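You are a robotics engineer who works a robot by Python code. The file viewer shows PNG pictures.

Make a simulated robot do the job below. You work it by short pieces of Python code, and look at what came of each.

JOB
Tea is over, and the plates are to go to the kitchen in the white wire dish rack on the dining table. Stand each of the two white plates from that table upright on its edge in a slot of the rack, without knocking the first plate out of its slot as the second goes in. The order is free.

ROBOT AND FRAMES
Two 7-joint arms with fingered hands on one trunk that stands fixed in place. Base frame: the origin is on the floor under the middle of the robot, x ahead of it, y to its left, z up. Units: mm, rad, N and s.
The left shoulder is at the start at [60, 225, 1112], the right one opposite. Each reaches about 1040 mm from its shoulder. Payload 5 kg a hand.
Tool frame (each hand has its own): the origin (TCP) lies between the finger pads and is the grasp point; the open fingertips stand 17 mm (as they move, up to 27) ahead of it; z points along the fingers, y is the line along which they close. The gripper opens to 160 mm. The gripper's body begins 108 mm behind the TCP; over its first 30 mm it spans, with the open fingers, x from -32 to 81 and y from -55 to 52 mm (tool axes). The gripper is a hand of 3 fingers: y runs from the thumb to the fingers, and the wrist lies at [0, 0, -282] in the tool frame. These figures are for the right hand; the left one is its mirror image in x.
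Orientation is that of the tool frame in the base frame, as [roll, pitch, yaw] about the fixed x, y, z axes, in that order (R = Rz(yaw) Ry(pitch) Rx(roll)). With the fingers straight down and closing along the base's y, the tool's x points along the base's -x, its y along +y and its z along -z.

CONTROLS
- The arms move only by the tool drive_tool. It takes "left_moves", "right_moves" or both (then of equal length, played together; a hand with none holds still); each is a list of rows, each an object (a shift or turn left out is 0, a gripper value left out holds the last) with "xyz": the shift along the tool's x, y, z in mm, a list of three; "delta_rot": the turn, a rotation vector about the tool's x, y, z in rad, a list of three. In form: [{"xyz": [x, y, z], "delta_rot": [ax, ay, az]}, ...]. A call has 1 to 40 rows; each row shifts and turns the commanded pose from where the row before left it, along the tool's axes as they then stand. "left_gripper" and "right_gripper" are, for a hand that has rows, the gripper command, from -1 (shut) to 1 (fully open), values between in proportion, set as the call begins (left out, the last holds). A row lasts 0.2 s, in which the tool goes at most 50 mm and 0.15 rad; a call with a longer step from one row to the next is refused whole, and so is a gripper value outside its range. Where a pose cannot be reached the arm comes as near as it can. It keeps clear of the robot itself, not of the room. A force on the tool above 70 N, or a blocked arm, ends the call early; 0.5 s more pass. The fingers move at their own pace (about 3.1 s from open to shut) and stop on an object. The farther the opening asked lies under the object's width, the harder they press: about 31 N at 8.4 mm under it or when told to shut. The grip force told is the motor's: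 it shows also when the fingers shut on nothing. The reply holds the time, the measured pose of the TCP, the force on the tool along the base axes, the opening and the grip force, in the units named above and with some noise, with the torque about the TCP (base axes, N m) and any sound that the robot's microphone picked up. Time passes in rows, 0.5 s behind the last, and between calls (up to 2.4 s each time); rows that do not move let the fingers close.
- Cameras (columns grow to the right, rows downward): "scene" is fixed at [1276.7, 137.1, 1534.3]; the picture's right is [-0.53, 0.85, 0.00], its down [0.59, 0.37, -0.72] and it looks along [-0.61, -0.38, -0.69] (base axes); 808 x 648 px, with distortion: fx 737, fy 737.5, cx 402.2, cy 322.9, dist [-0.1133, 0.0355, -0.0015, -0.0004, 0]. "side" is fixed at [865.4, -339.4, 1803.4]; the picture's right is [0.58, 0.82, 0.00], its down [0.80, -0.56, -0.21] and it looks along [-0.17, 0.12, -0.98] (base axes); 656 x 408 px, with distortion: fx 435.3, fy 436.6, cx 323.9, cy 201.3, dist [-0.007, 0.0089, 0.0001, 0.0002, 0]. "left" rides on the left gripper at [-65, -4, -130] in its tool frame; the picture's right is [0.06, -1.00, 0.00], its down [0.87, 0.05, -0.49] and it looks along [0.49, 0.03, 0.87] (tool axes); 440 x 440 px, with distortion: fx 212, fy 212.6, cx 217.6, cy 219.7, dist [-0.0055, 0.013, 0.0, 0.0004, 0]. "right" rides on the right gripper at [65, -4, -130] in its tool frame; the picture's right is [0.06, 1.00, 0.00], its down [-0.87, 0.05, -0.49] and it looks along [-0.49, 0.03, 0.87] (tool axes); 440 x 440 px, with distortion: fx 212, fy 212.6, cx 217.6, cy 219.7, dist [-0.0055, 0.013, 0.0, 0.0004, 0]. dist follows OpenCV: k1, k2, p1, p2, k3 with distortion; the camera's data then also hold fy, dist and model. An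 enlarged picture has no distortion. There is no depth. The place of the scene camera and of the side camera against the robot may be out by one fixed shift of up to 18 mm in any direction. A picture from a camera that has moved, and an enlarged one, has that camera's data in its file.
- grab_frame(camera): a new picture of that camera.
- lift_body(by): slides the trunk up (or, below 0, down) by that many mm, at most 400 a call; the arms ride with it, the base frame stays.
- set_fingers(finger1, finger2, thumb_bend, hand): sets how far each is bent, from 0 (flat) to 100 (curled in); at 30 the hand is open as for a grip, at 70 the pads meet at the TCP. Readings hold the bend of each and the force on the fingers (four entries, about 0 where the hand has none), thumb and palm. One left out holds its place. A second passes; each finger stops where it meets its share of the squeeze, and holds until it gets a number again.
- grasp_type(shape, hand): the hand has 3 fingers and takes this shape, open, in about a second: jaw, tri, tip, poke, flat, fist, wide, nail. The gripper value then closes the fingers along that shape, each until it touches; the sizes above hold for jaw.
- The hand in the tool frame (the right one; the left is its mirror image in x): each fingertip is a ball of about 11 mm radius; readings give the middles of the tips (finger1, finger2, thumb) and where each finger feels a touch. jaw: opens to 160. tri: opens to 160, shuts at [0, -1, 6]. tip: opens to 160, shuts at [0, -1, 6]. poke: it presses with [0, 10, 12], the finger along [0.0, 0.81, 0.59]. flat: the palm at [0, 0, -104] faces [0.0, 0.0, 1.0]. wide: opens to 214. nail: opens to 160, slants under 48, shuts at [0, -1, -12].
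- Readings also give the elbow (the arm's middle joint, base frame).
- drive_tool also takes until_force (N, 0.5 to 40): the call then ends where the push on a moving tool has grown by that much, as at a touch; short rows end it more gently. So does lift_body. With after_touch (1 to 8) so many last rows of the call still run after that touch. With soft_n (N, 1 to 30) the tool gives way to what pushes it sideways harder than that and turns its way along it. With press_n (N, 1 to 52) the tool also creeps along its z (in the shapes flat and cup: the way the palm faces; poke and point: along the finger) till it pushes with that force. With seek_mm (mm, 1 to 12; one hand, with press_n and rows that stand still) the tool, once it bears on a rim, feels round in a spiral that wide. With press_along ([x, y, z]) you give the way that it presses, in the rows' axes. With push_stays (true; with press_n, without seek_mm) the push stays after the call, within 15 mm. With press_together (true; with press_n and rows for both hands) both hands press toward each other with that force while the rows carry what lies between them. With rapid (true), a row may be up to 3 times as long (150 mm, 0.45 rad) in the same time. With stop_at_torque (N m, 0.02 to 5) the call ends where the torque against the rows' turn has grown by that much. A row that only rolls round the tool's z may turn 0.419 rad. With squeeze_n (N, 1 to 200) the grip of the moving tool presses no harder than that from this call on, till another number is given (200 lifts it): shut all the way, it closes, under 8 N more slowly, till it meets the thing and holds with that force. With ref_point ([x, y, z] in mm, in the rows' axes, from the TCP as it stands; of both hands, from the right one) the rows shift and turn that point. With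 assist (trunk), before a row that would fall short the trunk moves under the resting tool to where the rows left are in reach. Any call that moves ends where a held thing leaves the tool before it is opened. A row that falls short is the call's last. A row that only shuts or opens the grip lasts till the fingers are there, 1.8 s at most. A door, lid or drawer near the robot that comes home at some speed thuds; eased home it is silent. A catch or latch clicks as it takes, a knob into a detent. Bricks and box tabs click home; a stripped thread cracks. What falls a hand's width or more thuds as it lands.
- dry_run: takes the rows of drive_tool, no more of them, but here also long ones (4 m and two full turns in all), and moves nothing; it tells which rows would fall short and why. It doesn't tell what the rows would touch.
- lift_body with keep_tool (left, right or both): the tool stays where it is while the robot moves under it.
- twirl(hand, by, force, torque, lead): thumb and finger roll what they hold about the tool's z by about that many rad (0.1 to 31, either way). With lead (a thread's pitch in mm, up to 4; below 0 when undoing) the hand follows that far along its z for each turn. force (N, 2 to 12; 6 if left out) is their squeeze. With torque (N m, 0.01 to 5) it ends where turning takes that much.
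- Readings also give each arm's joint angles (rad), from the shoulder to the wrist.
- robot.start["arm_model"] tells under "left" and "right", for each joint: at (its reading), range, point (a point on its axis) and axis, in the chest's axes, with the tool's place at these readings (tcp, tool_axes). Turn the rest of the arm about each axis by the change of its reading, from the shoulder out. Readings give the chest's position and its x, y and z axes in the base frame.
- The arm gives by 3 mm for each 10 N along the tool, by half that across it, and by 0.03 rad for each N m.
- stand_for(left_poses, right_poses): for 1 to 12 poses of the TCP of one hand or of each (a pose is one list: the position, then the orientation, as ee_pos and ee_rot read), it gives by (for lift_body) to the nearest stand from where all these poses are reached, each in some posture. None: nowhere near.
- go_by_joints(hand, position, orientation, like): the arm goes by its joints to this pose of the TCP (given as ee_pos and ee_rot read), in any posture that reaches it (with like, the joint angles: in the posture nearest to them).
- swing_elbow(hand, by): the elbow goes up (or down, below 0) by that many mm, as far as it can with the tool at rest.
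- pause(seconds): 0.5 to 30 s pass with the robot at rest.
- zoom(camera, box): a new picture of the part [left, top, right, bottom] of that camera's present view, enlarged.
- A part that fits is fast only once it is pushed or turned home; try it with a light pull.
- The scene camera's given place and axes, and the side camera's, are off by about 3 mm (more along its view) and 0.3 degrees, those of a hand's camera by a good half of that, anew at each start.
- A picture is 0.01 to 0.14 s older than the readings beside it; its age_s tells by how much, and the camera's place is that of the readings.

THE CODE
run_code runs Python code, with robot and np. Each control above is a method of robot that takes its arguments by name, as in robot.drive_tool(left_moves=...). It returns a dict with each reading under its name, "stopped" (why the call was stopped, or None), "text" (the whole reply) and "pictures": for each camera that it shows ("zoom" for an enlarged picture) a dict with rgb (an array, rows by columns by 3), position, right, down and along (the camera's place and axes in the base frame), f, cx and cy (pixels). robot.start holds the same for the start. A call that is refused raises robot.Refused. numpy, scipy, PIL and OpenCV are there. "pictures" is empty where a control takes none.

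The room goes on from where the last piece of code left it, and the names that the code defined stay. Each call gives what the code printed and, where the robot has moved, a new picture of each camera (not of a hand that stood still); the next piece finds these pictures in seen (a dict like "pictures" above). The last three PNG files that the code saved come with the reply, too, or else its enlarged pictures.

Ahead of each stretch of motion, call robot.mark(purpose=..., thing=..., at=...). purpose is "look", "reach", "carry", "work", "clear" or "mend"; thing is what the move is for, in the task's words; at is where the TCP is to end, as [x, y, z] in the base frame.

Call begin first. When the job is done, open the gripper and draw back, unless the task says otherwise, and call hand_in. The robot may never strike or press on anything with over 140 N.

Request:
begin()

```text
The code runs in /workdir/runs/start0.
time_s: 0.0
left_ee_pos: [528.5, 53.7, 1014.3]
left_ee_rot: [-3.141, 0.001, 3.141]
left_contact_force: [-0.5, -0.2, -1.0]
left_wrist_torque: [0.04, -0.03, 0.04]
left_width: 159.9
left_finger_force: 0.0
left_shape: jaw
left_bend: [30.0, 30.0, 30.0]
left_finger forces: [0.1, 0.0, 0.0, 0.0, 0.0, 0.1]
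left_fingertips: [[-15.1, 91.3, 6.1], [15.0, 91.5, 5.9], [0.2, -92.0, 4.8]]
left_joint angles: [-0.508, 0.531, -0.082, 1.798, -0.648, 1.164, 1.894]
left_elbow: [268.6, 233.9, 1458.6]
right_ee_pos: [538.1, -403.8, 989.6]
right_ee_rot: [3.14, -0.001, 3.141]
right_contact_force: [-0.5, -0.4, -1.3]
right_wrist_torque: [-0.01, -0.02, 0.0]
right_width: 160.0
right_finger_force: 0.1
right_shape: jaw
right_bend: [30.0, 30.0, 30.0]
right_finger forces: [0.0, 0.0, 0.0, 0.0, 0.0, 0.0]
right_fingertips: [[15.4, 90.1, 6.8], [-14.6, 89.7, 7.4], [0.1, -91.5, 5.1]]
right_joint angles: [0.365, 0.344, 0.164, 1.787, -0.798, 1.166, -1.84]
right_elbow: [223.5, -403.1, 1437.5]
trunk travel left (down, up): [-500.0, 90.0]
chest position: [0.3, -0.1, 1111.5]
chest axes: [[1.0, 0.0, -0.0001], [0.0, 1.0, 0.0001], [0.0001, -0.0001, 1.0]]
at 0 s; pictures: scene, right, left, side
```

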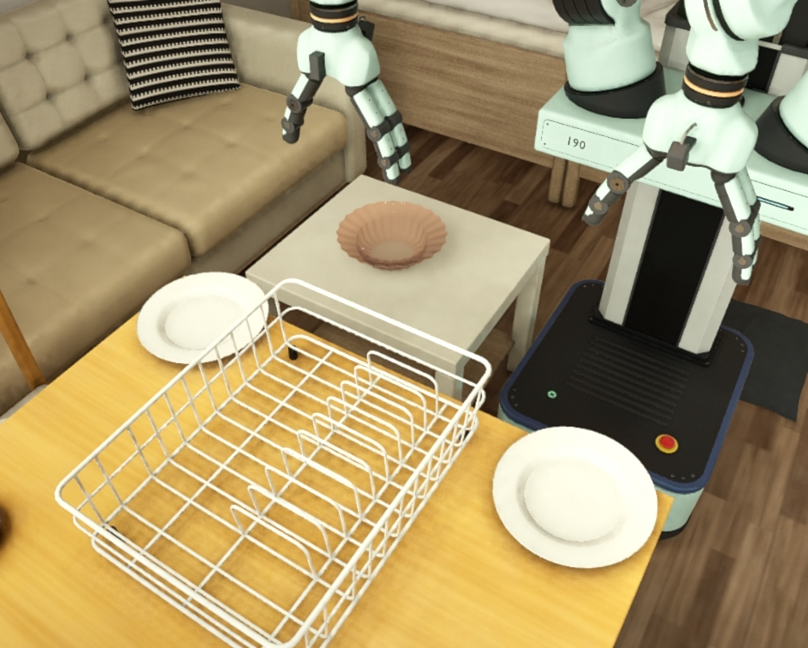

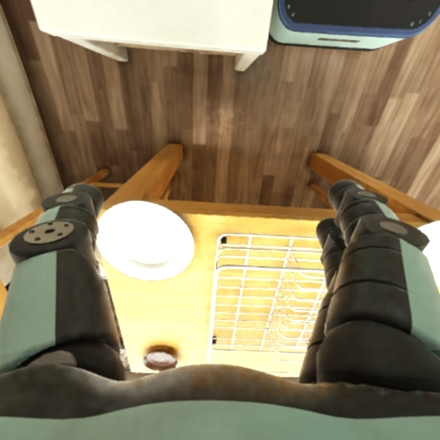

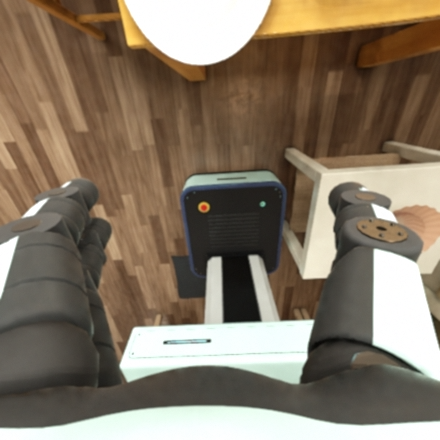

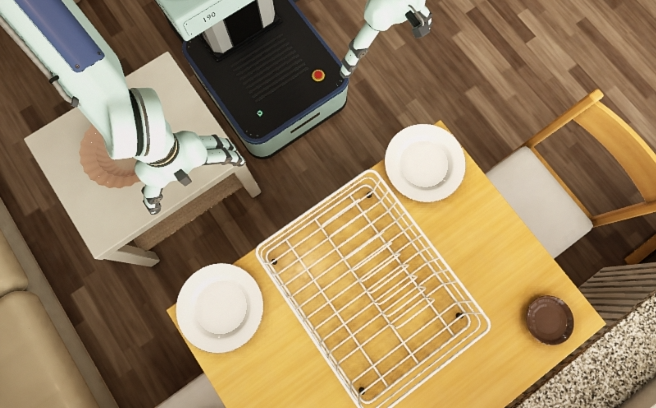

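```python
import cv2
from PIL import Image
print(robot.start.keys())
for k,v in robot.start['pictures'].items():
    print(k,{a:(b if a!='rgb' else b.shape) for a,b in v.items()})
print(robot.start['arm_model'])
Z={}
def zm(cam,box,name):
    r=robot.zoom(camera=cam,box=box)
    p=r['pictures']['zoom']; Z[name]=p
    Image.fromarray(p['rgb']).save(name+'.png')
    print(name,{a:(b if a!='rgb' else b.shape) for a,b in p.items()})
    return p
zm('scene',[470,400,690,600],'sL')
zm('scene',[110,240,310,400],'sR')
zm('scene',[200,320,500,620],'sRack')
```

```text
dict_keys(['stopped', 'text', 'time_s', 'left_ee_pos', 'left_ee_rot', 'left_contact_force', 'left_wrist_torque', 'left_width', 'left_finger_force', 'left_shape', 'left_bend', 'left_finger forces', 'left_fingertips', 'left_joint angles', 'left_elbow', 'right_ee_pos', 'right_ee_rot', 'right_contact_force', 'right_wrist_torque', 'right_width', 'right_finger_force', 'right_shape', 'right_bend', 'right_finger forces', 'right_fingertips', 'right_joint angles', 'right_elbow', 'trunk travel left (down, up)', 'chest position', 'chest axes', 'pictures', 'arm_model'])
scene {'position': array([1276.7,  137.1, 1534.3]), 'right': array([-0.5271,  0.8498,  0.    ]), 'down': array([ 0.5893,  0.3655, -0.7205]), 'along': array([-0.6123, -0.3798, -0.6935]), 'f': 737.0, 'cx': 402.2, 'cy': 322.9, 'fy': 737.5, 'dist': array([-0.1133,  0.0355, -0.0015, -0.0004,  0.    ]), 'model': 'radial', 'age_s': 0.097, 'rgb': (648, 808, 3)}
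right {'position': array([ 472.9, -408.2, 1120.7]), 'right': array([-6.230e-02,  9.981e-01,  2.000e-04]), 'down': array([0.8692, 0.0542, 0.4913]), 'along': array([ 0.4904,  0.0308, -0.871 ]), 'f': 212.0, 'cx': 217.6, 'cy': 219.7, 'fy': 212.6, 'dist': array([-0.0055,  0.013 ,  0.    ,  0.0004,  0.    ]), 'model': 'radial', 'age_s': 0.024, 'rgb': (440, 440, 3)}
left {'position': array([ 594.3,   48.4, 1143. ]), 'right': array([-6.120e-02, -9.982e-01, -2.000e-04]), 'down': array([-0.8698,  0.0532,  0.4905]), 'along': array([-0.4895,  0.0302, -0.8714]), 'f': 212.0, 'cx': 217.6, 'cy': 219.7, 'fy': 212.6, 'dist': array([-0.0055,  0.013 ,  0.    ,  0.0004,  0.    ]), 'model': 'radial', 'age_s': 0.026, 'rgb': (440, 440, 3)}
side {'position': array([ 865.4, -339.4, 1803.4]), 'right': array([0.5752, 0.818 , 0.    ]), 'down': array([ 0.7994, -0.5621, -0.2122]), 'along': array([-0.1735,  0.122 , -0.9772]), 'f': 435.3, 'cx': 323.9, 'cy': 201.3, 'fy': 436.6, 'dist': array([-0.007 ,  0.0089,  0.0001,  0.0002,  0.    ]), 'model': 'radial', 'age_s': 0.116, 'rgb': (408, 656, 3)}
{'left': {'at': [-0.50737, 0.53041, -0.08203, 1.79786, -0.64822, 1.16344, 1.89316], 'range': [[-2.25147, 2.25147], [-1.46608, 2.05949], [-2.56563, 2.56563], [0.03491, 2.56563], [-2.86234, 2.86234], [-2.86234, 2.86234], [-3.00197, 3.00197]], 'point': [[59.9, 166.3, -160.4], [59.9, 224.9, 0.1], [113.2, 232.7, 107.9], [268.3, 231.6, 345.6], [367.9, 173.2, 314.5], [529.2, 53.1, 183.1], [529.2, 53.1, 113.1]], 'axis': [[-0.0001, 0.343, 0.9394], [0.4859, 0.821, -0.2997], [-0.4421, -0.0649, -0.8946], [0.4225, 0.8647, -0.2716], [-0.6714, 0.4999, 0.5471], [0.2741, 0.8214, 0.5001], [-0.0002, 0.0001, 1.0]], 'slides': [False, False, False, False, False, False, False], 'tcp': [529.3, 53.1, -98.6], 'tool_axes': [[-1.0, -0.0001,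 -0.0002], [-0.0001, 1.0, -0.0001], [0.0002, -0.0001, -1.0]]}, 'right': {'at': [0.36442, 0.34383, 0.16493, 1.78774, -0.79796, 1.16518, -1.83888], 'range': [[-2.25147, 2.25147], [-1.46608, 2.05949], [-2.56563, 2.56563], [0.03491, 2.56563], [-2.86234, 2.86234], [-2.86234, 2.86234], [-3.00197, 3.00197]], 'point': [[59.9, -166.2, -160.3], [59.9, -224.7, 0.1], [97.9, -277.2, 101.7], [222.4, -401.8, 324.3], [336.8, -414.0, 291.5], [537.8, -403.9, 160.3], [537.9, -403.9, 90.3]], 'axis': [[0.0001, 0.3428, -0.9394], [0.3563, 0.8777, 0.3203], [0.3149, -0.4356, 0.8433], [0.2072, 0.8986, 0.3868], [0.8368, 0.0421, -0.5459], [0.2295, 0.8351, -0.4999], [0.0002, 0.0002, -1.0]], 'slides': [False, False, False, False, False, False, False], 'tcp': [537.9, -403.8, -121.4], 'tool_axes': [[-1.0, 0.0001, -0.0002], [0.0001, 1.0, 0.0002], [0.0002, 0.0002, -1.0]]}}
sL {'position': array([1276.7,  137.1, 1534.3]), 'right': array([-0.5271,  0.8498,  0.    ]), 'down': array([ 0.5893,  0.3655, -0.7205]), 'along': array([-0.6123, -0.3798, -0.6935]), 'f': 2276.7, 'cx': -161.2, 'cy': -238.9, 'age_s': 0.097, 'rgb': (648, 808, 3)}
sR {'position': array([1276.7,  137.1, 1534.3]), 'right': array([-0.5271,  0.8498,  0.    ]), 'down': array([ 0.5893,  0.3655, -0.7205]), 'along': array([-0.6123, -0.3798, -0.6935]), 'f': 2899.8, 'cx': 1171.3, 'cy': 334.4, 'age_s': 0.097, 'rgb': (648, 808, 3)}
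sRack {'position': array([1276.7,  137.1, 1534.3]), 'right': array([-0.5271,  0.8498,  0.    ]), 'down': array([ 0.5893,  0.3655, -0.7205]), 'along': array([-0.6123, -0.3798, -0.6935]), 'f': 1547.5, 'cx': 517.0, 'cy': 6.1, 'age_s': 0.097, 'rgb': (648, 808, 3)}
at 0 s; pictures: sL.png, sR.png, sRack.png
```

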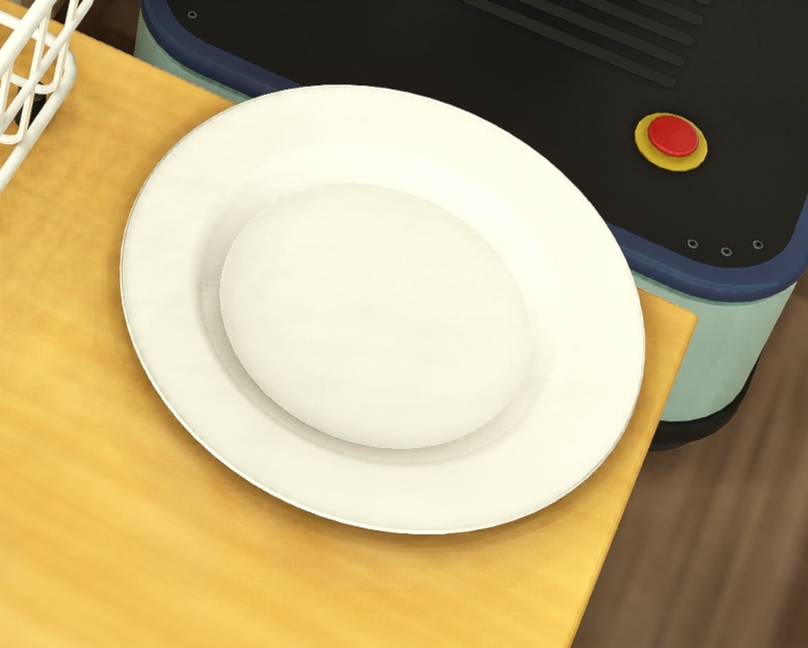

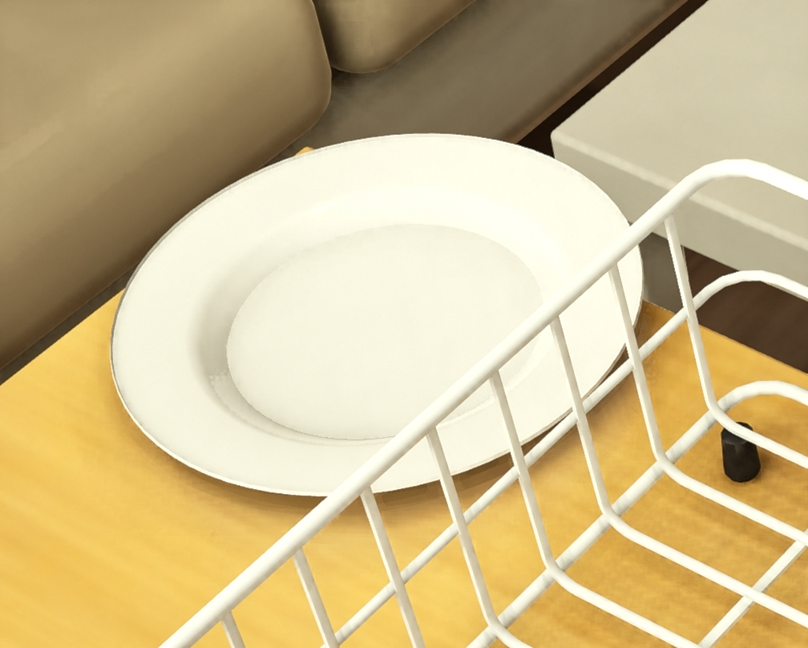

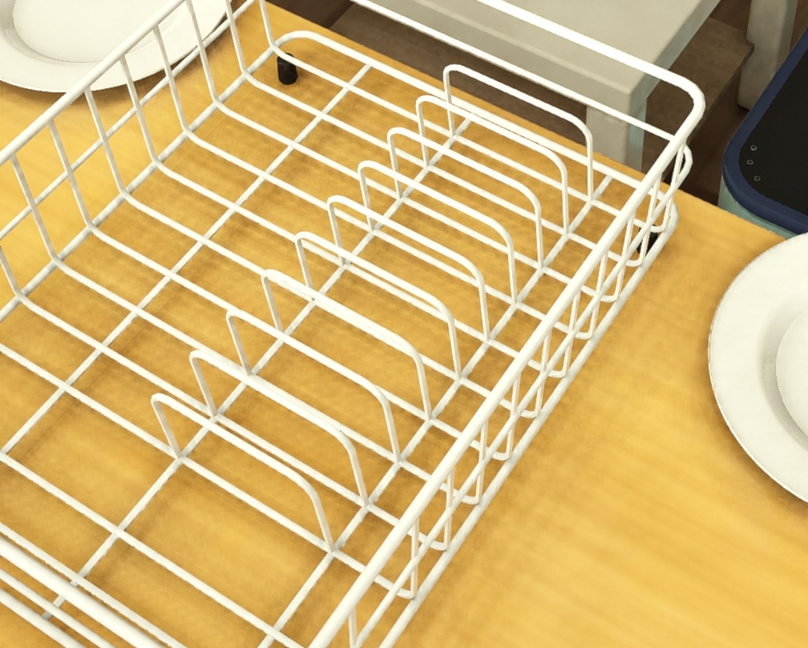

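```python
zm('side',[370,110,480,215],'tL')
zm('side',[160,250,280,365],'tR')
zm('side',[245,160,505,408],'tRack')
```

```text
tL {'position': array([ 865.4, -339.4, 1803.4]), 'right': array([0.5752, 0.818 , 0.    ]), 'down': array([ 0.7994, -0.5621, -0.2122]), 'along': array([-0.1735,  0.122 , -0.9772]), 'f': 1711.1, 'cx': -69.6, 'cy': 357.9, 'age_s': 0.116, 'rgb': (412, 656, 3)}
tR {'position': array([ 865.4, -339.4, 1803.4]), 'right': array([0.5752, 0.818 , 0.    ]), 'down': array([ 0.7994, -0.5621, -0.2122]), 'along': array([-0.1735,  0.122 , -0.9772]), 'f': 1559.4, 'cx': 700.7, 'cy': -174.0, 'age_s': 0.116, 'rgb': (412, 656, 3)}
tRack {'position': array([ 865.4, -339.4, 1803.4]), 'right': array([0.5752, 0.818 , 0.    ]), 'down': array([ 0.7994, -0.5621, -0.2122]), 'along': array([-0.1735,  0.122 , -0.9772]), 'f': 723.9, 'cx': 242.9, 'cy': 68.5, 'age_s': 0.116, 'rgb': (412, 656, 3)}
at 0 s; pictures: tL.png, tR.png, tRack.png
```

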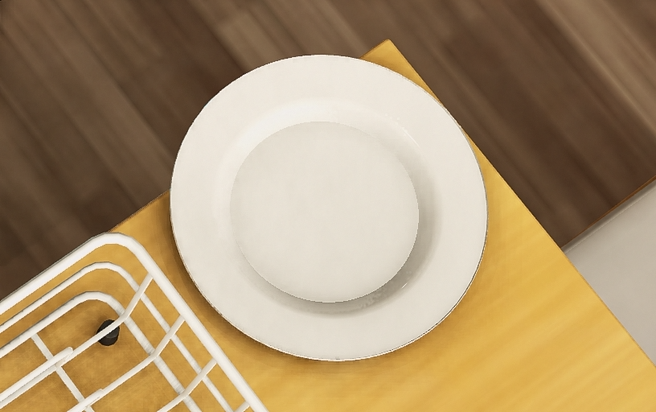

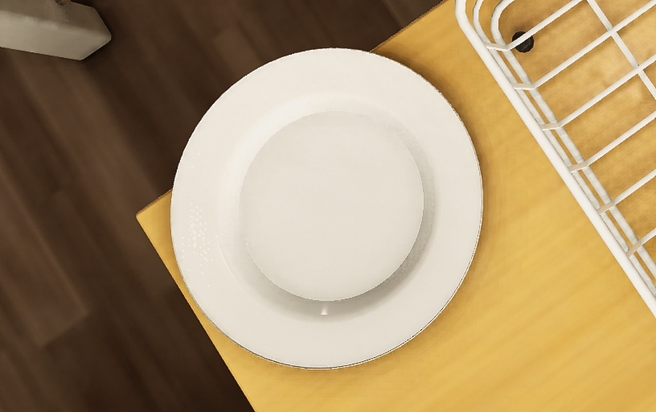

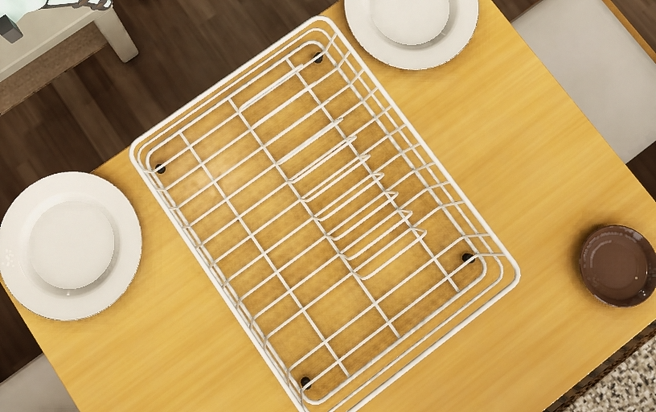

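```python
from scipy.optimize import least_squares
from scipy.spatial.transform import Rotation as Rot
from PIL import ImageDraw
np.set_printoptions(precision=2,suppress=True,linewidth=150)
def Kd(p):
    K=np.array([[p['f'],0,p['cx']],[0,p.get('fy',p['f']),p['cy']],[0,0,1.]])
    return K,np.array(p.get('dist',np.zeros(5)),float)
def ray(p,uv):
    K,d=Kd(p)
    n=cv2.undistortPoints(np.array(uv,float).reshape(-1,1,2),K,d).reshape(-1,2)
    v=n[:,:1]*p['right']+n[:,1:]*p['down']+p['along']
    v/=np.linalg.norm(v,axis=1,keepdims=True)
    return v if np.ndim(uv)>1 else v[0]
def proj(p,X):
    K,d=Kd(p); X=np.atleast_2d(np.array(X,float))
    R=np.array([p['right'],p['down'],p['along']])
    c=(X-p['position'])@R.T
    return cv2.projectPoints(c.reshape(-1,1,3),np.zeros(3),np.zeros(3),K,d)[0].reshape(-1,2)
def tri(*obs):
    A=np.zeros((3,3));b=np.zeros(3)
    for p,uv in obs:
        v=ray(p,uv);M=np.eye(3)-np.outer(v,v);A+=M;b+=M@p['position']
    X=np.linalg.solve(A,b)
    return X,[round(float(np.linalg.norm(np.cross(X-p['position'],ray(p,uv)))),1) for p,uv in obs]
def onz(p,uv,z):
    v=ray(p,uv)
    if v.ndim==1: return p['position']+v*(z-p['position'][2])/v[2]
    return p['position']+v*((z-p['position'][2])/v[:,2])[:,None]
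print('table corner L',tri((Z['sL'],(698,315)),(Z['tL'],(388,39))))
print('table corner R',tri((Z['sR'],(305,147)),(Z['tR'],(135,214))))
P0=robot.start['pictures']
for k in P0: Image.fromarray(P0[k]['rgb']).resize((P0[k]['rgb'].shape[1]*2,P0[k]['rgb'].shape[0]*2),Image.LANCZOS).save('p0_'+k+'.png')
zm('right',[80,180,240,300],'rR')
zm('left',[100,0,300,100],'lL')
zm('right',[190,210,350,390],'rRack')
```

```text
table corner L (array([674.83, 162.85, 749.5 ]), [1.6, 1.6])
table corner R (array([ 677.63, -661.75,  748.03]), [0.0, 0.0])
rR {'position': array([ 472.9, -408.2, 1120.7]), 'right': array([-0.06,  1.  ,  0.  ]), 'down': array([0.87, 0.05, 0.49]), 'along': array([ 0.49,  0.03, -0.87]), 'f': 582.5, 'cx': 378.3, 'cy': 164.2, 'age_s': 0.024, 'rgb': (440, 440, 3)}
lL {'position': array([ 594.3,   48.4, 1143. ]), 'right': array([-0.06, -1.  , -0.  ]), 'down': array([-0.87,  0.05,  0.49]), 'along': array([-0.49,  0.03, -0.87]), 'f': 466.9, 'cx': 258.6, 'cy': 490.0, 'age_s': 0.026, 'rgb': (440, 440, 3)}
rRack {'position': array([ 472.9, -408.2, 1120.7]), 'right': array([-0.06,  1.  ,  0.  ]), 'down': array([0.87, 0.05, 0.49]), 'along': array([ 0.49,  0.03, -0.87]), 'f': 520.7, 'cx': 91.4, 'cy': 23.7, 'age_s': 0.024, 'rgb': (440, 440, 3)}
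at 0 s; pictures: rR.png, lL.png, rRack.png
```

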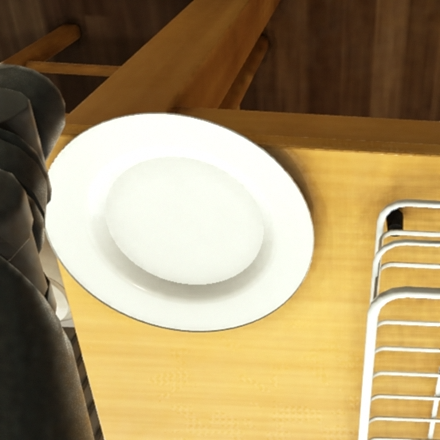

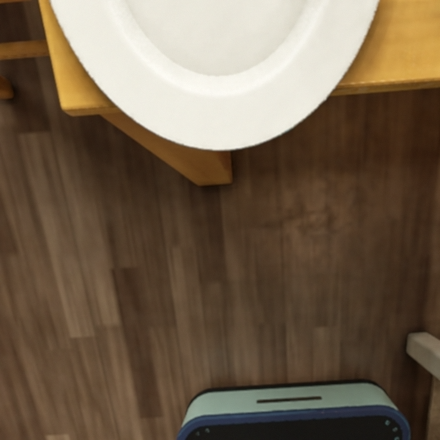

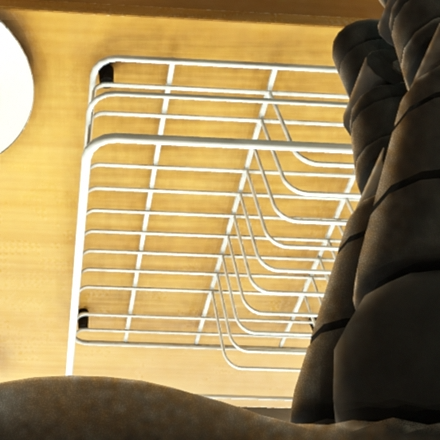

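```python
from scipy import ndimage as ndi
def outline(p,seed,thr_b=150,maxsat=0.22,valid=None):
    im=p['rgb'].astype(float)
    sat=(im.max(2)-im.min(2))/(im.max(2)+1)
    m=(im[...,2]>thr_b)&(sat<maxsat)
    m=ndi.binary_opening(m,iterations=2)
    lab,n=ndi.label(m); m=ndi.binary_fill_holes(lab==lab[seed[1],seed[0]])
    c=max(cv2.findContours(m.astype(np.uint8),cv2.RETR_EXTERNAL,cv2.CHAIN_APPROX_NONE)[0],key=len).reshape(-1,2).astype(float)
    H,W=m.shape
    c=c[(c[:,0]>2)&(c[:,1]>2)&(c[:,0]<W-3)&(c[:,1]<H-3)]
    if valid is not None: c=c[valid(c)]
    return c
O={}
O['sL']=outline(Z['sL'],(380,300),130,0.3)
O['tL']=outline(Z['tL'],(330,200),130,0.3)
O['lL']=outline(Z['lL'],(220,110),130,0.3)
O['sR']=outline(Z['sR'],(380,300),150,0.25,lambda c:((c[:,0]<320)&(c[:,1]<500))|((c[:,1]<190)&(c[:,0]<590)))
O['tR']=outline(Z['tR'],(330,200),130,0.3)
O['rR']=outline(Z['rR'],(180,220),150,0.25,lambda c:c[:,0]>60)
def res_circle(p,c,C,r,shift=np.zeros(3)):
    q=dict(p);q['position']=p['position']+shift
    X=onz(q,c,C[2]); return np.linalg.norm(X[:,:2]-C[:2],axis=1)-r
for keys in (['sL','tL'],['sR','tR']):
    f=lambda x:np.concatenate([res_circle(Z[k],O[k][::3],x[:3],x[3]) for k in keys])
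    s=least_squares(f,[730,50 if 'sL' in keys else -560,770,100],loss='soft_l1');print(keys,s.x,np.std(s.fun))
def f(x):
    out=[]
    for k in O:
        C=np.array([x[0],x[1],x[4]]) if k[1]=='L' else np.array([x[2],x[3],x[4]])
        sh=x[6:9] if k[0] in 'st' else np.zeros(3)
        out.append(res_circle(Z[k],O[k][::3],C,x[5],sh))
    return np.concatenate(out)
s=least_squares(f,[730,50,730,-560,770,100,0,0,0],loss='soft_l1');print(s.x,np.std(s.fun))
ims=[]
for k in O:
    im=Image.fromarray(Z[k]['rgb']);d=ImageDraw.Draw(im)
    for u,v in O[k]: d.point((u,v),fill=(255,0,0))
    ims.append(im)
W=Image.new('RGB',(808+656+440,648*2))
W.paste(ims[0],(0,0));W.paste(ims[1],(808,0));W.paste(ims[2],(1464,0));W.paste(ims[3],(0,648));W.paste(ims[4],(808,648));W.paste(ims[5],(1464,648));W.save('o.png')
```

```text
['sL', 'tL'] [743.24  54.42 768.82 101.05] 12.46985086045281
['sR', 'tR'] [ 746.77 -550.91  769.22  100.21] 4.116644444507614
[ 741.37   64.8   744.73 -541.04  761.89  100.63   -1.82   10.2    -6.79] 9.430492608553523
at 0 s; pictures: o.png
```

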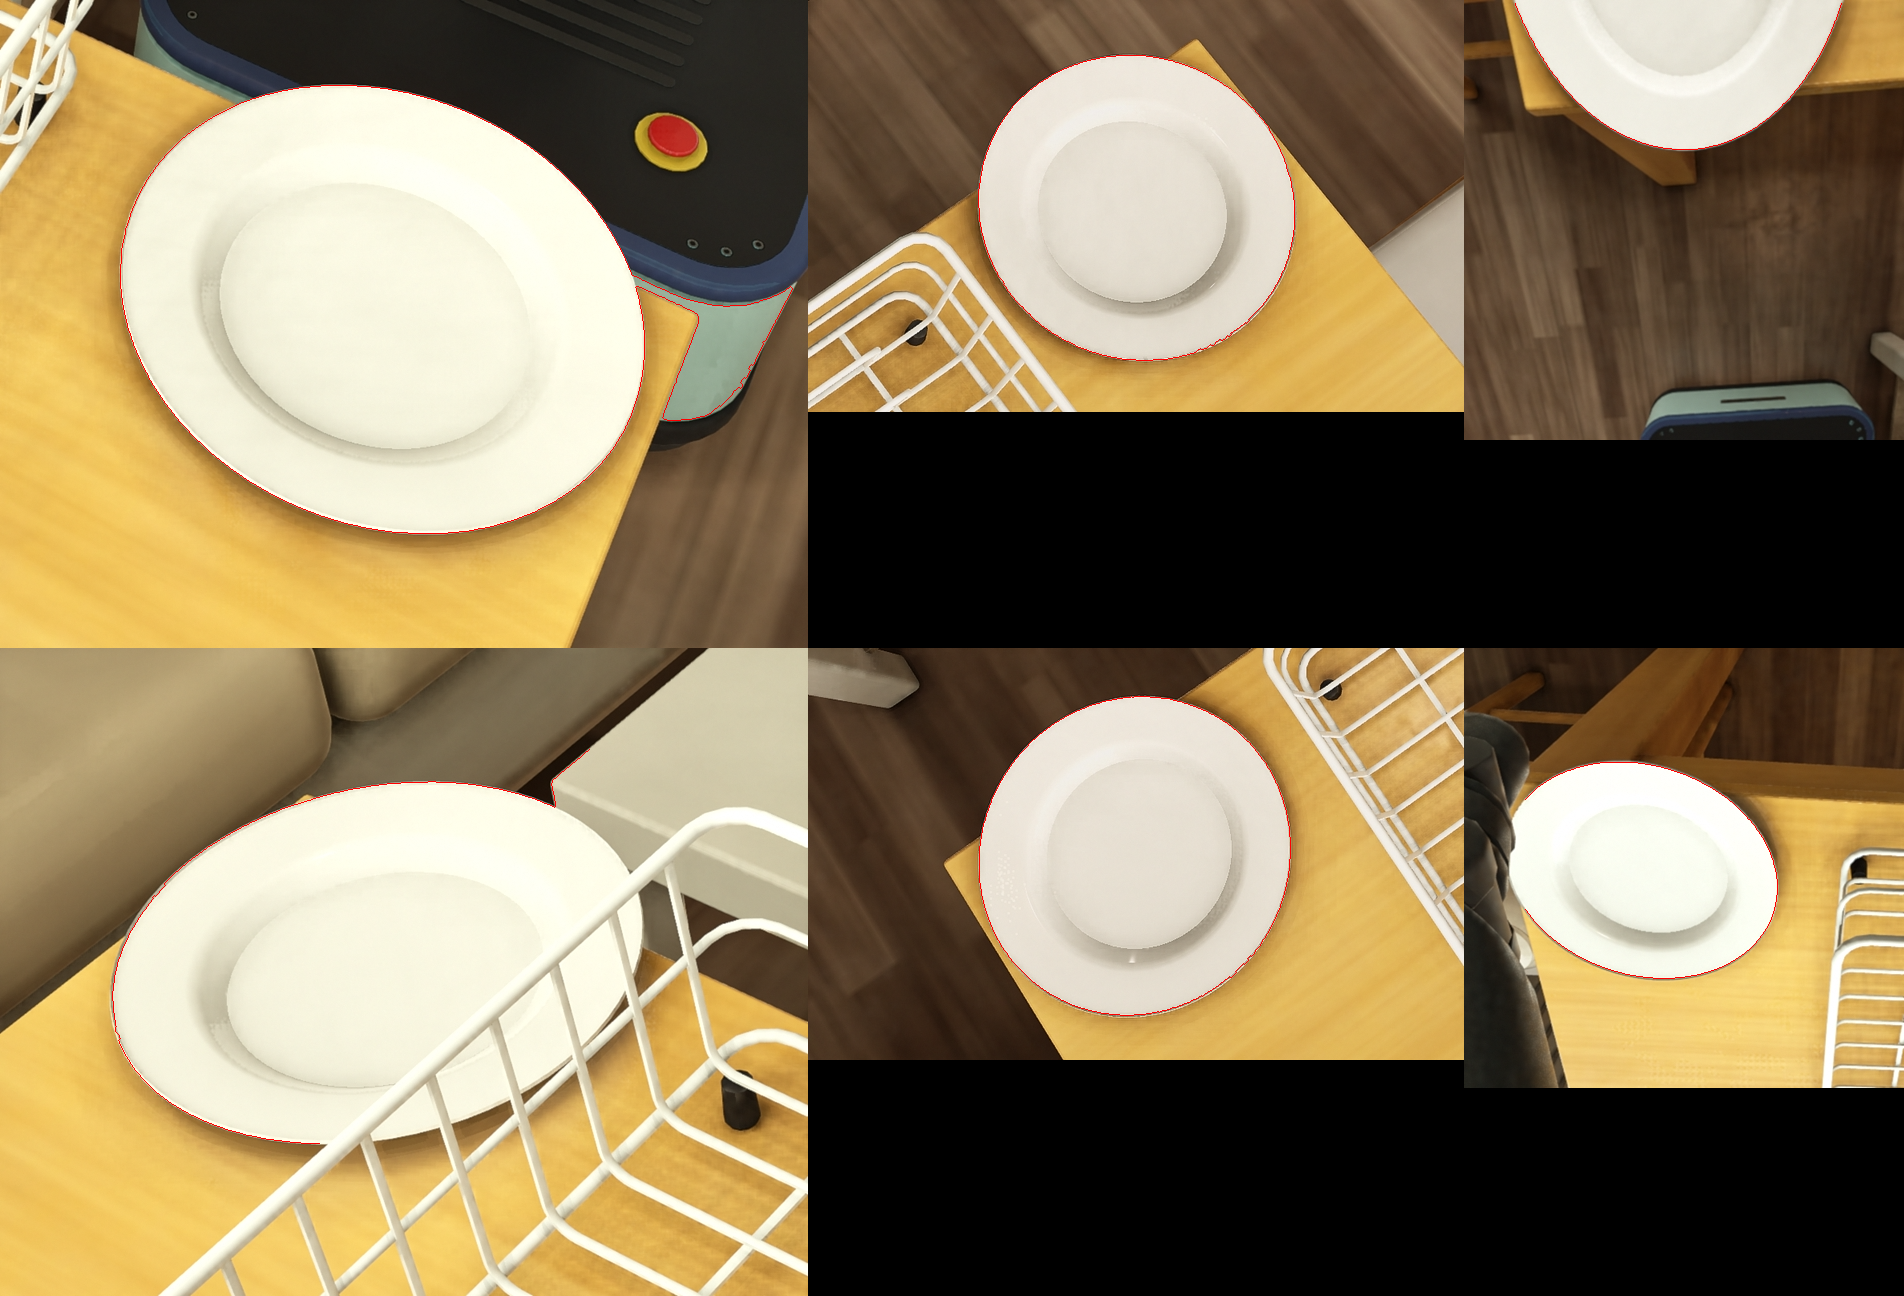

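```python
x0=s.x
for k in O:
    C=np.array([x0[0],x0[1],x0[4]]) if k[1]=='L' else np.array([x0[2],x0[3],x0[4]])
    r=res_circle(Z[k],O[k],C,x0[5],x0[6:9] if k[0] in 'st' else np.zeros(3))
    print(k,np.median(r),(abs(r)<2.5).mean())
    O[k]=O[k][abs(r)<2.5]
s=least_squares(f,x0,loss='soft_l1');print(s.x,np.std(s.fun))
SH=s.x[6:9]
def shf(p,sh=None):
    q=dict(p);q['position']=p['position']+(SH if sh is None else sh);return q
def Rm(rpy): return Rot.from_euler('xyz',rpy).as_matrix()
def tips(r,h):
    return np.array(r[h+'_ee_pos'])+np.array(r[h+'_fingertips'])@Rm(r[h+'_ee_rot']).T
zm('scene',[260,80,440,200],'h1');zm('scene',[570,170,780,300],'h2');zm('side',[120,110,270,230],'h3');zm('side',[310,0,450,100],'h4')
T=np.vstack([tips(robot.start,'left'),tips(robot.start,'right')])
W=Image.new('RGB',(808*2,648+412))
for k,pos in zip(['h1','h2','h3','h4'],[(0,0),(808,0),(0,648),(808,648)]):
    im=Image.fromarray(Z[k]['rgb']);d=ImageDraw.Draw(im)
    for q,col in ((Z[k],(255,0,0)),(shf(Z[k]),(0,255,0))):
        for X in T:
            u,v=proj(q,X)[0];rr=11*q['f']/((X-q['position'])@q['along'])
            d.ellipse((u-rr,v-rr,u+rr,v+rr),outline=col)
    W.paste(im,pos)
W.save('o.png')
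```

```text
sL 0.4588686446642285 0.7358591248665955
tL -0.9427224258414952 0.6178128523111612
lL 0.02322808057421355 1.0
sR 0.11132538026505756 0.9276236429433052
tR -0.5850824103717187 1.0
rR -0.8363963634652265 1.0
[ 741.02   64.77  744.39 -540.83  762.39  100.42   -2.3    10.53   -6.3 ] 0.8243498949111805
h1 {'position': array([1276.7,  137.1, 1534.3]), 'right': array([-0.53,  0.85,  0.  ]), 'down': array([ 0.59,  0.37, -0.72]), 'along': array([-0.61, -0.38, -0.69]), 'f': 3260.6, 'cx': 638.4, 'cy': 1140.9, 'age_s': 0.097, 'rgb': (648, 808, 3)}
h2 {'position': array([1276.7,  137.1, 1534.3]), 'right': array([-0.53,  0.85,  0.  ]), 'down': array([ 0.59,  0.37, -0.72]), 'along': array([-0.61, -0.38, -0.69]), 'f': 2682.8, 'cx': -614.8, 'cy': 652.6, 'age_s': 0.097, 'rgb': (648, 808, 3)}
h3 {'position': array([ 865.4, -339.4, 1803.4]), 'right': array([0.58, 0.82, 0.  ]), 'down': array([ 0.8 , -0.56, -0.21]), 'along': array([-0.17,  0.12, -0.98]), 'f': 1495.3, 'cx': 771.1, 'cy': 313.0, 'age_s': 0.116, 'rgb': (412, 656, 3)}
h4 {'position': array([ 865.4, -339.4, 1803.4]), 'right': array([0.58, 0.82, 0.  ]), 'down': array([ 0.8 , -0.56, -0.21]), 'along': array([-0.17,  0.12, -0.98]), 'f': 1792.7, 'cx': 96.7, 'cy': 827.5, 'age_s': 0.116, 'rgb': (412, 656, 3)}
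at 0 s; pictures: h3.png, h4.png, o.png
```

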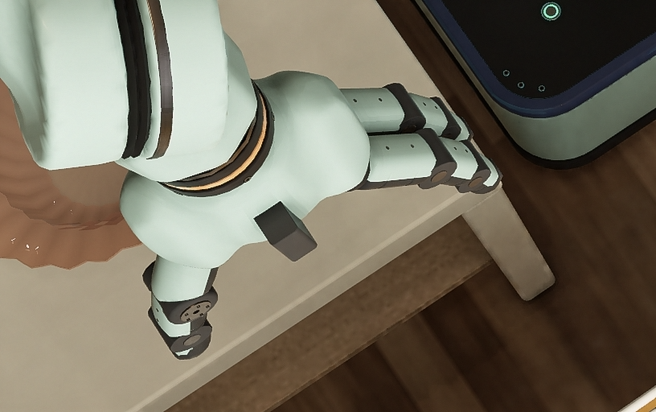

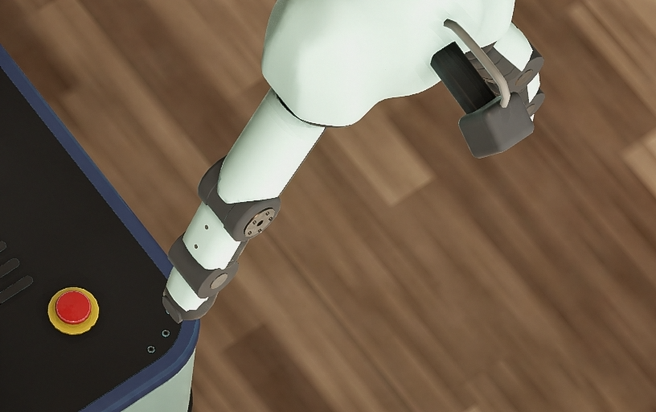

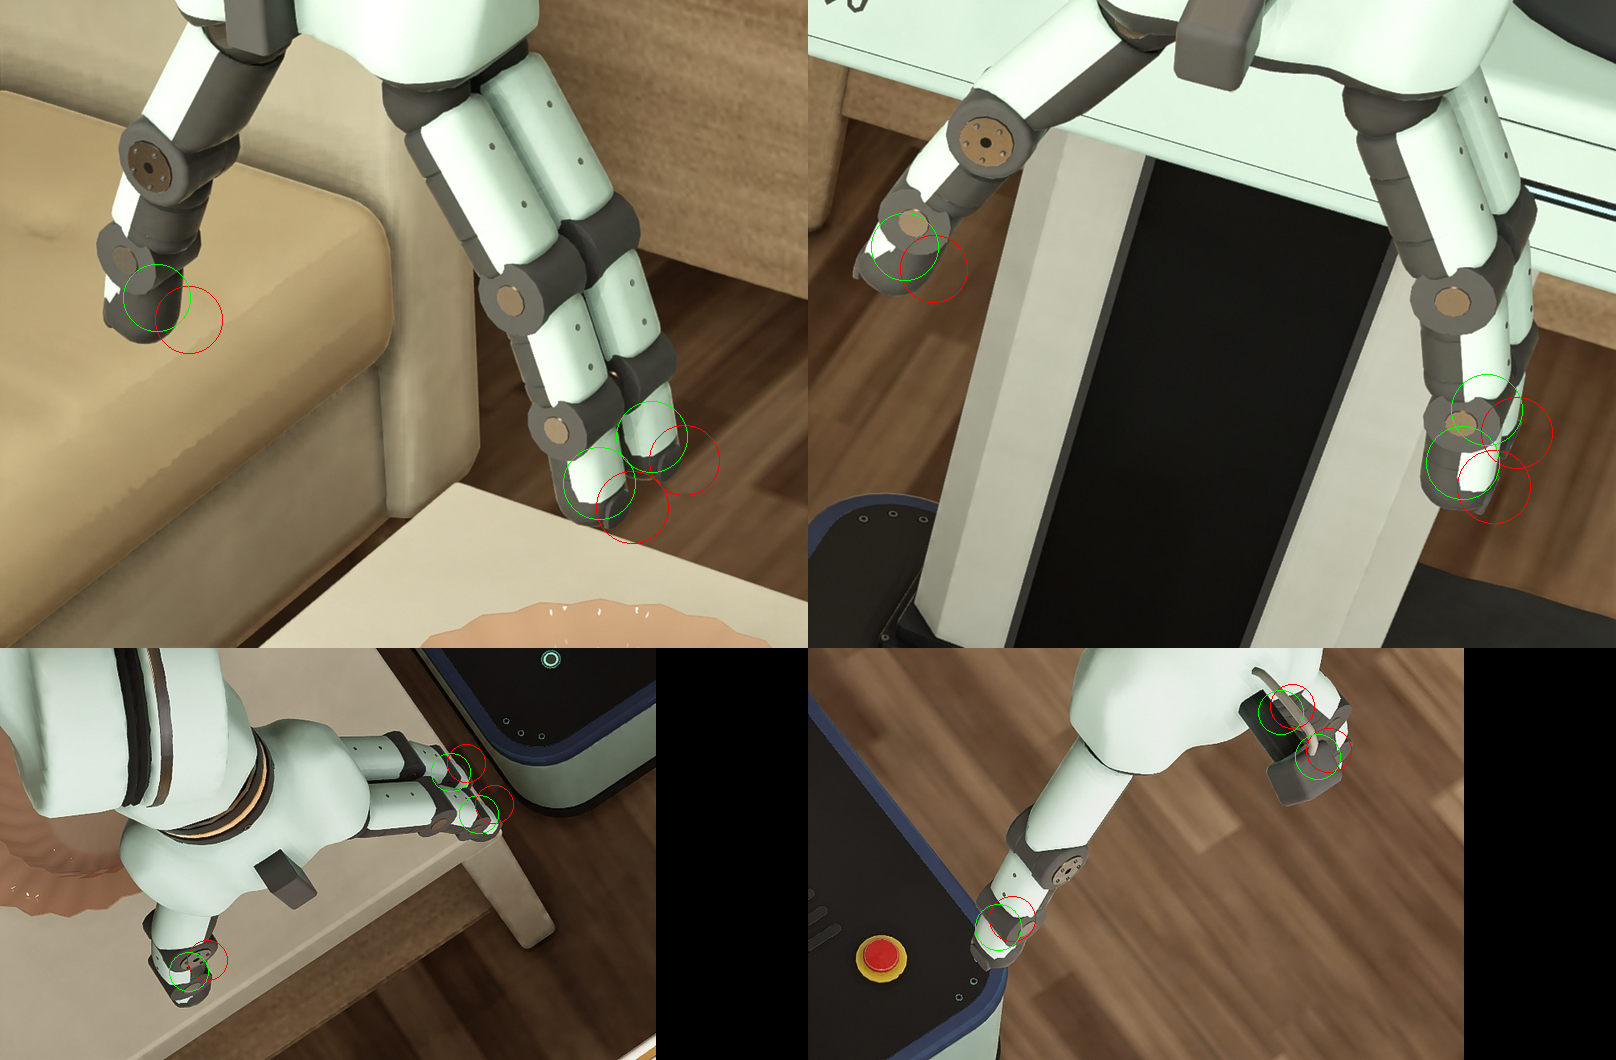

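```python
zm('scene',[290,335,460,470],'sA')
zm('scene',[215,440,405,590],'sB')
zm('side',[320,175,430,260],'tA')
zm('side',[345,250,465,335],'tB')
for k in ['tA','tB']:
    Image.fromarray(Z[k]['rgb']).resize((1312,824),Image.LANCZOS).save(k+'.png')
W=Image.new('RGB',(1616,648));W.paste(Image.fromarray(Z['sA']['rgb']),(0,0));W.paste(Image.fromarray(Z['sB']['rgb']),(808,0));W.save('o.png')
```

```text
sA {'position': array([1276.7,  137.1, 1534.3]), 'right': array([-0.53,  0.85,  0.  ]), 'down': array([ 0.59,  0.37, -0.72]), 'along': array([-0.61, -0.38, -0.69]), 'f': 3478.6, 'cx': 533.3, 'cy': -54.7, 'age_s': 0.097, 'rgb': (648, 808, 3)}
sB {'position': array([1276.7,  137.1, 1534.3]), 'right': array([-0.53,  0.85,  0.  ]), 'down': array([ 0.59,  0.37, -0.72]), 'along': array([-0.61, -0.38, -0.69]), 'f': 3062.5, 'cx': 795.7, 'cy': -488.3, 'age_s': 0.097, 'rgb': (648, 808, 3)}
tA {'position': array([ 865.4, -339.4, 1803.4]), 'right': array([0.58, 0.82, 0.  ]), 'down': array([ 0.8 , -0.56, -0.21]), 'along': array([-0.17,  0.12, -0.98]), 'f': 2114.1, 'cx': 79.8, 'cy': 127.2, 'age_s': 0.116, 'rgb': (412, 656, 3)}
tB {'position': array([ 865.4, -339.4, 1803.4]), 'right': array([0.58, 0.82, 0.  ]), 'down': array([ 0.8 , -0.56, -0.21]), 'along': array([-0.17,  0.12, -0.98]), 'f': 2112.0, 'cx': -65.8, 'cy': -235.6, 'age_s': 0.116, 'rgb': (412, 656, 3)}
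at 0 s; pictures: tA.png, tB.png, o.png
```

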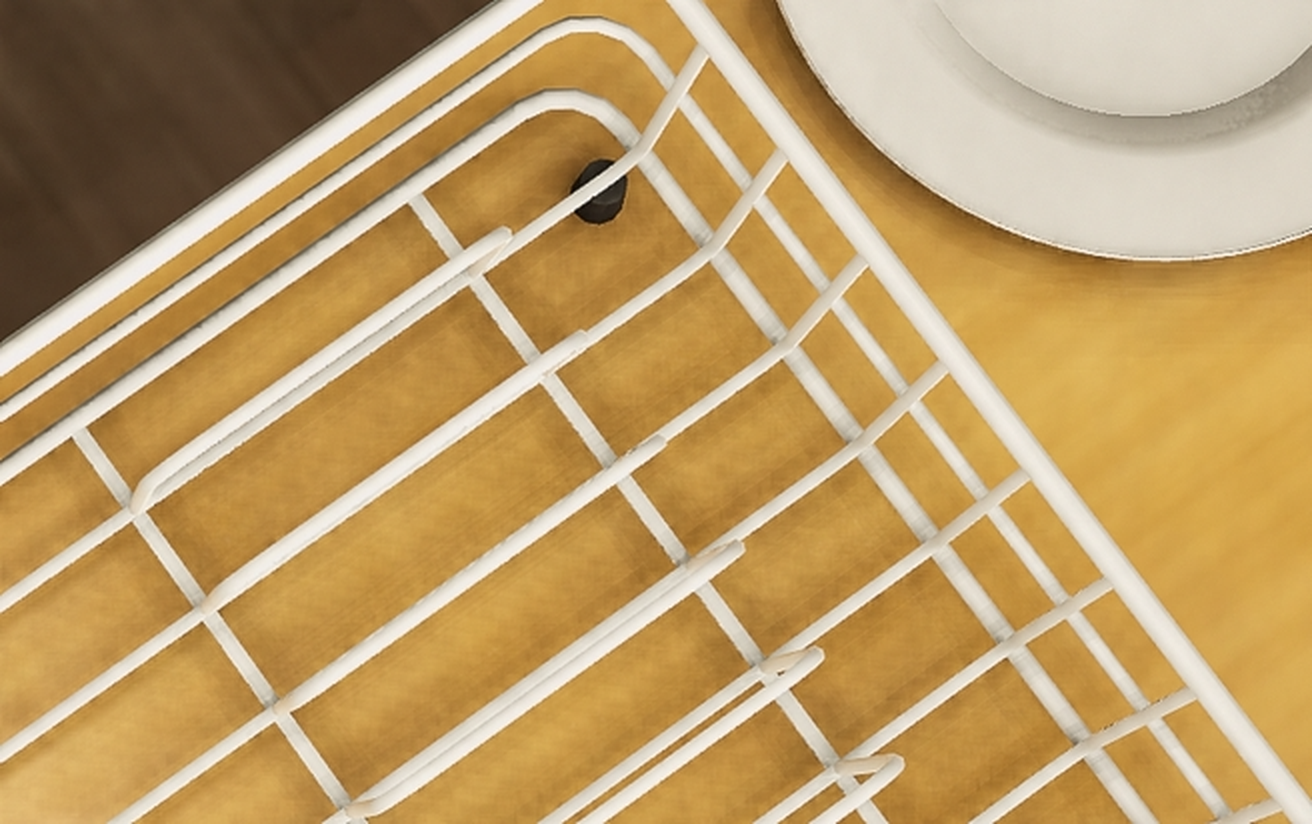

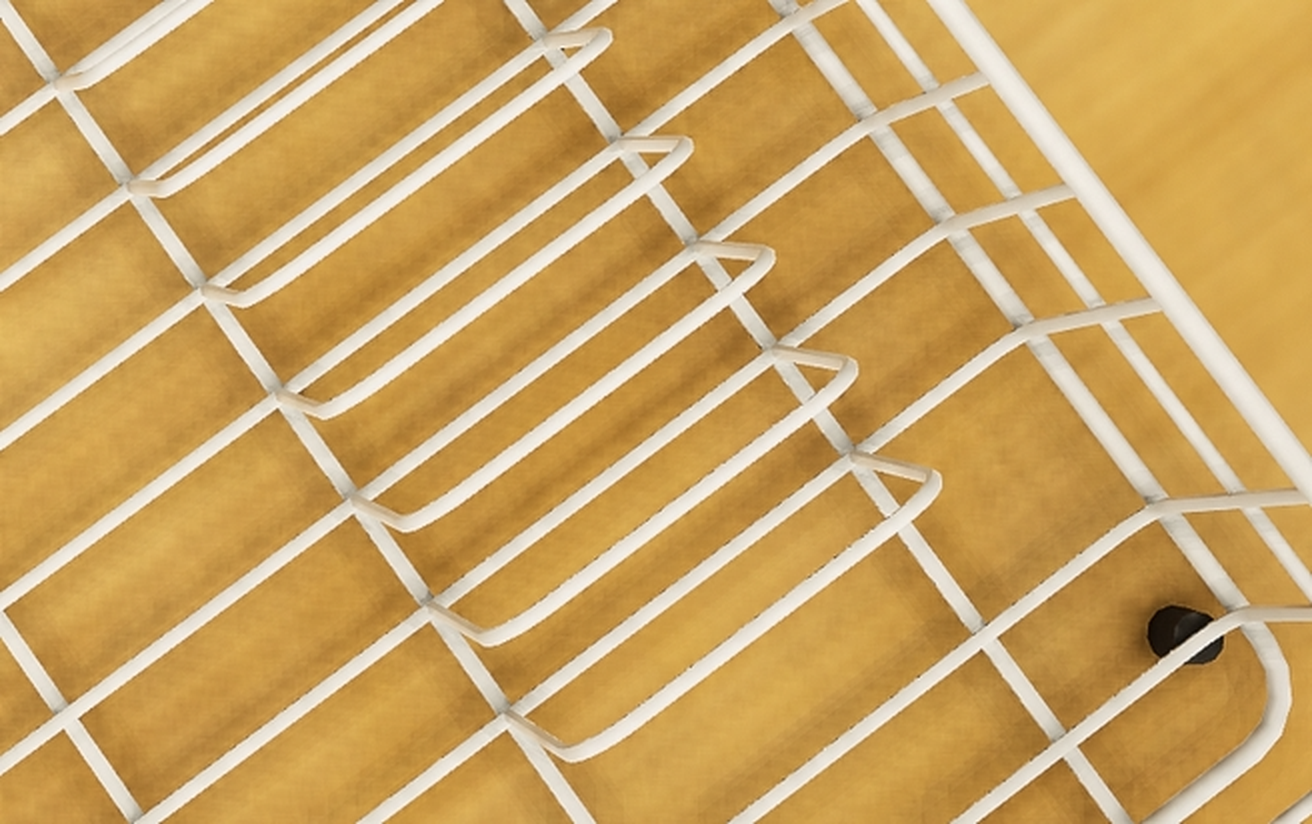

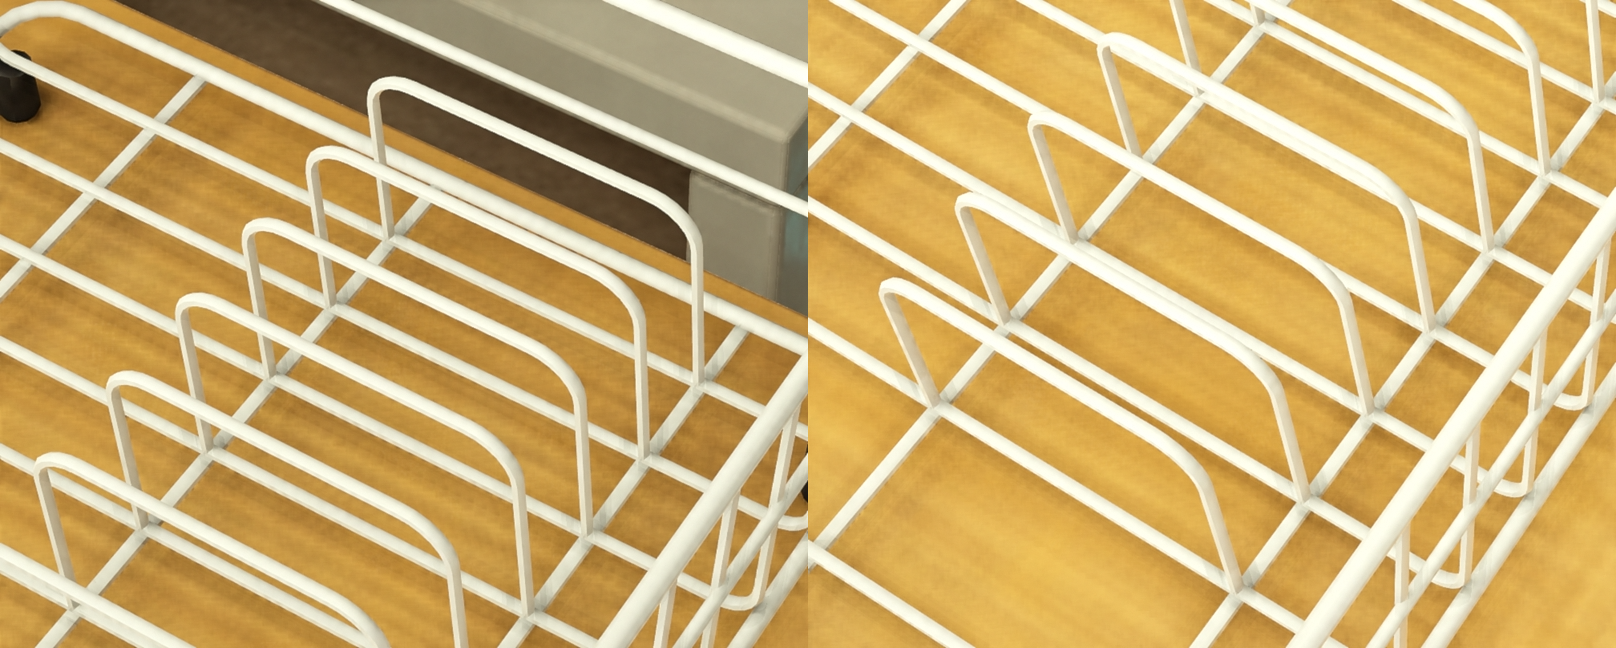

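```python
S={k:(shf(Z[k]) if k[0] in 'sth' else Z[k]) for k in Z}
def h2(u,v): return ((u+0.5)/2-0.5,(v+0.5)/2-0.5)
feetR=[('sA',(389,238),'tA',h2(134,510)),('sA',(330,307),'tA',h2(204,610)),('sA',(270,378),'tA',h2(276,710)),('sA',(207,452),'tA',h2(347,812)),('sA',(142,528),'tB',h2(130,187)),
       ('sB',(1074-808,240),'tB',h2(351,500)),('sB',(1006-808,321),'tB',h2(427,605)),('sB',(935-808,404),'tB',h2(504,713))]
feetL=[('sA',(699,384),'tA',h2(474,275)),('sA',(645,458),'tA',h2(546,372)),('sA',(588,535),'tA',h2(618,470)),('sA',(529,613),'tA',h2(692,570)),
       ('sB',(1370-808,413),'tB',h2(772,349)),('sB',(1305-808,502),'tB',h2(772,349)),('sB',(1238-808,590),'tB',h2(850,455))]
for F in (feetR,feetL):
    for a,ua,b,ub in F: print(tri((S[a],ua),(S[b],ub)))
    print()
```

```text
(array([ 728.15, -241.64,  765.26]), [1.0, 1.0])
(array([ 758.29, -241.82,  764.6 ]), [0.9, 0.9])
(array([ 788.44, -241.61,  764.44]), [0.9, 0.9])
(array([ 818.51, -241.8 ,  763.75]), [0.9, 0.9])
(array([ 848.77, -241.4 ,  764.15]), [0.7, 0.7])
(array([ 938.71, -241.45,  764.28]), [1.0, 1.0])
(array([ 968.92, -241.29,  763.35]), [0.7, 0.7])
(array([ 999.28, -241.24,  763.15]), [0.6, 0.6])

(array([ 728.32, -138.09,  765.85]), [1.3, 1.3])
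(array([ 758.45, -137.89,  765.67]), [1.3, 1.3])
(array([ 788.54, -137.88,  765.32]), [1.3, 1.3])
(array([ 818.94, -137.83,  766.19]), [1.4, 1.4])
(array([ 958.24, -134.91,  790.21]), [11.7, 11.7])
(array([ 968.87, -137.54,  762.29]), [0.7, 0.7])
(array([ 999.07, -137.6 ,  763.29]), [0.9, 0.9])
at 0 s; pictures: none, as the robot has not moved
```

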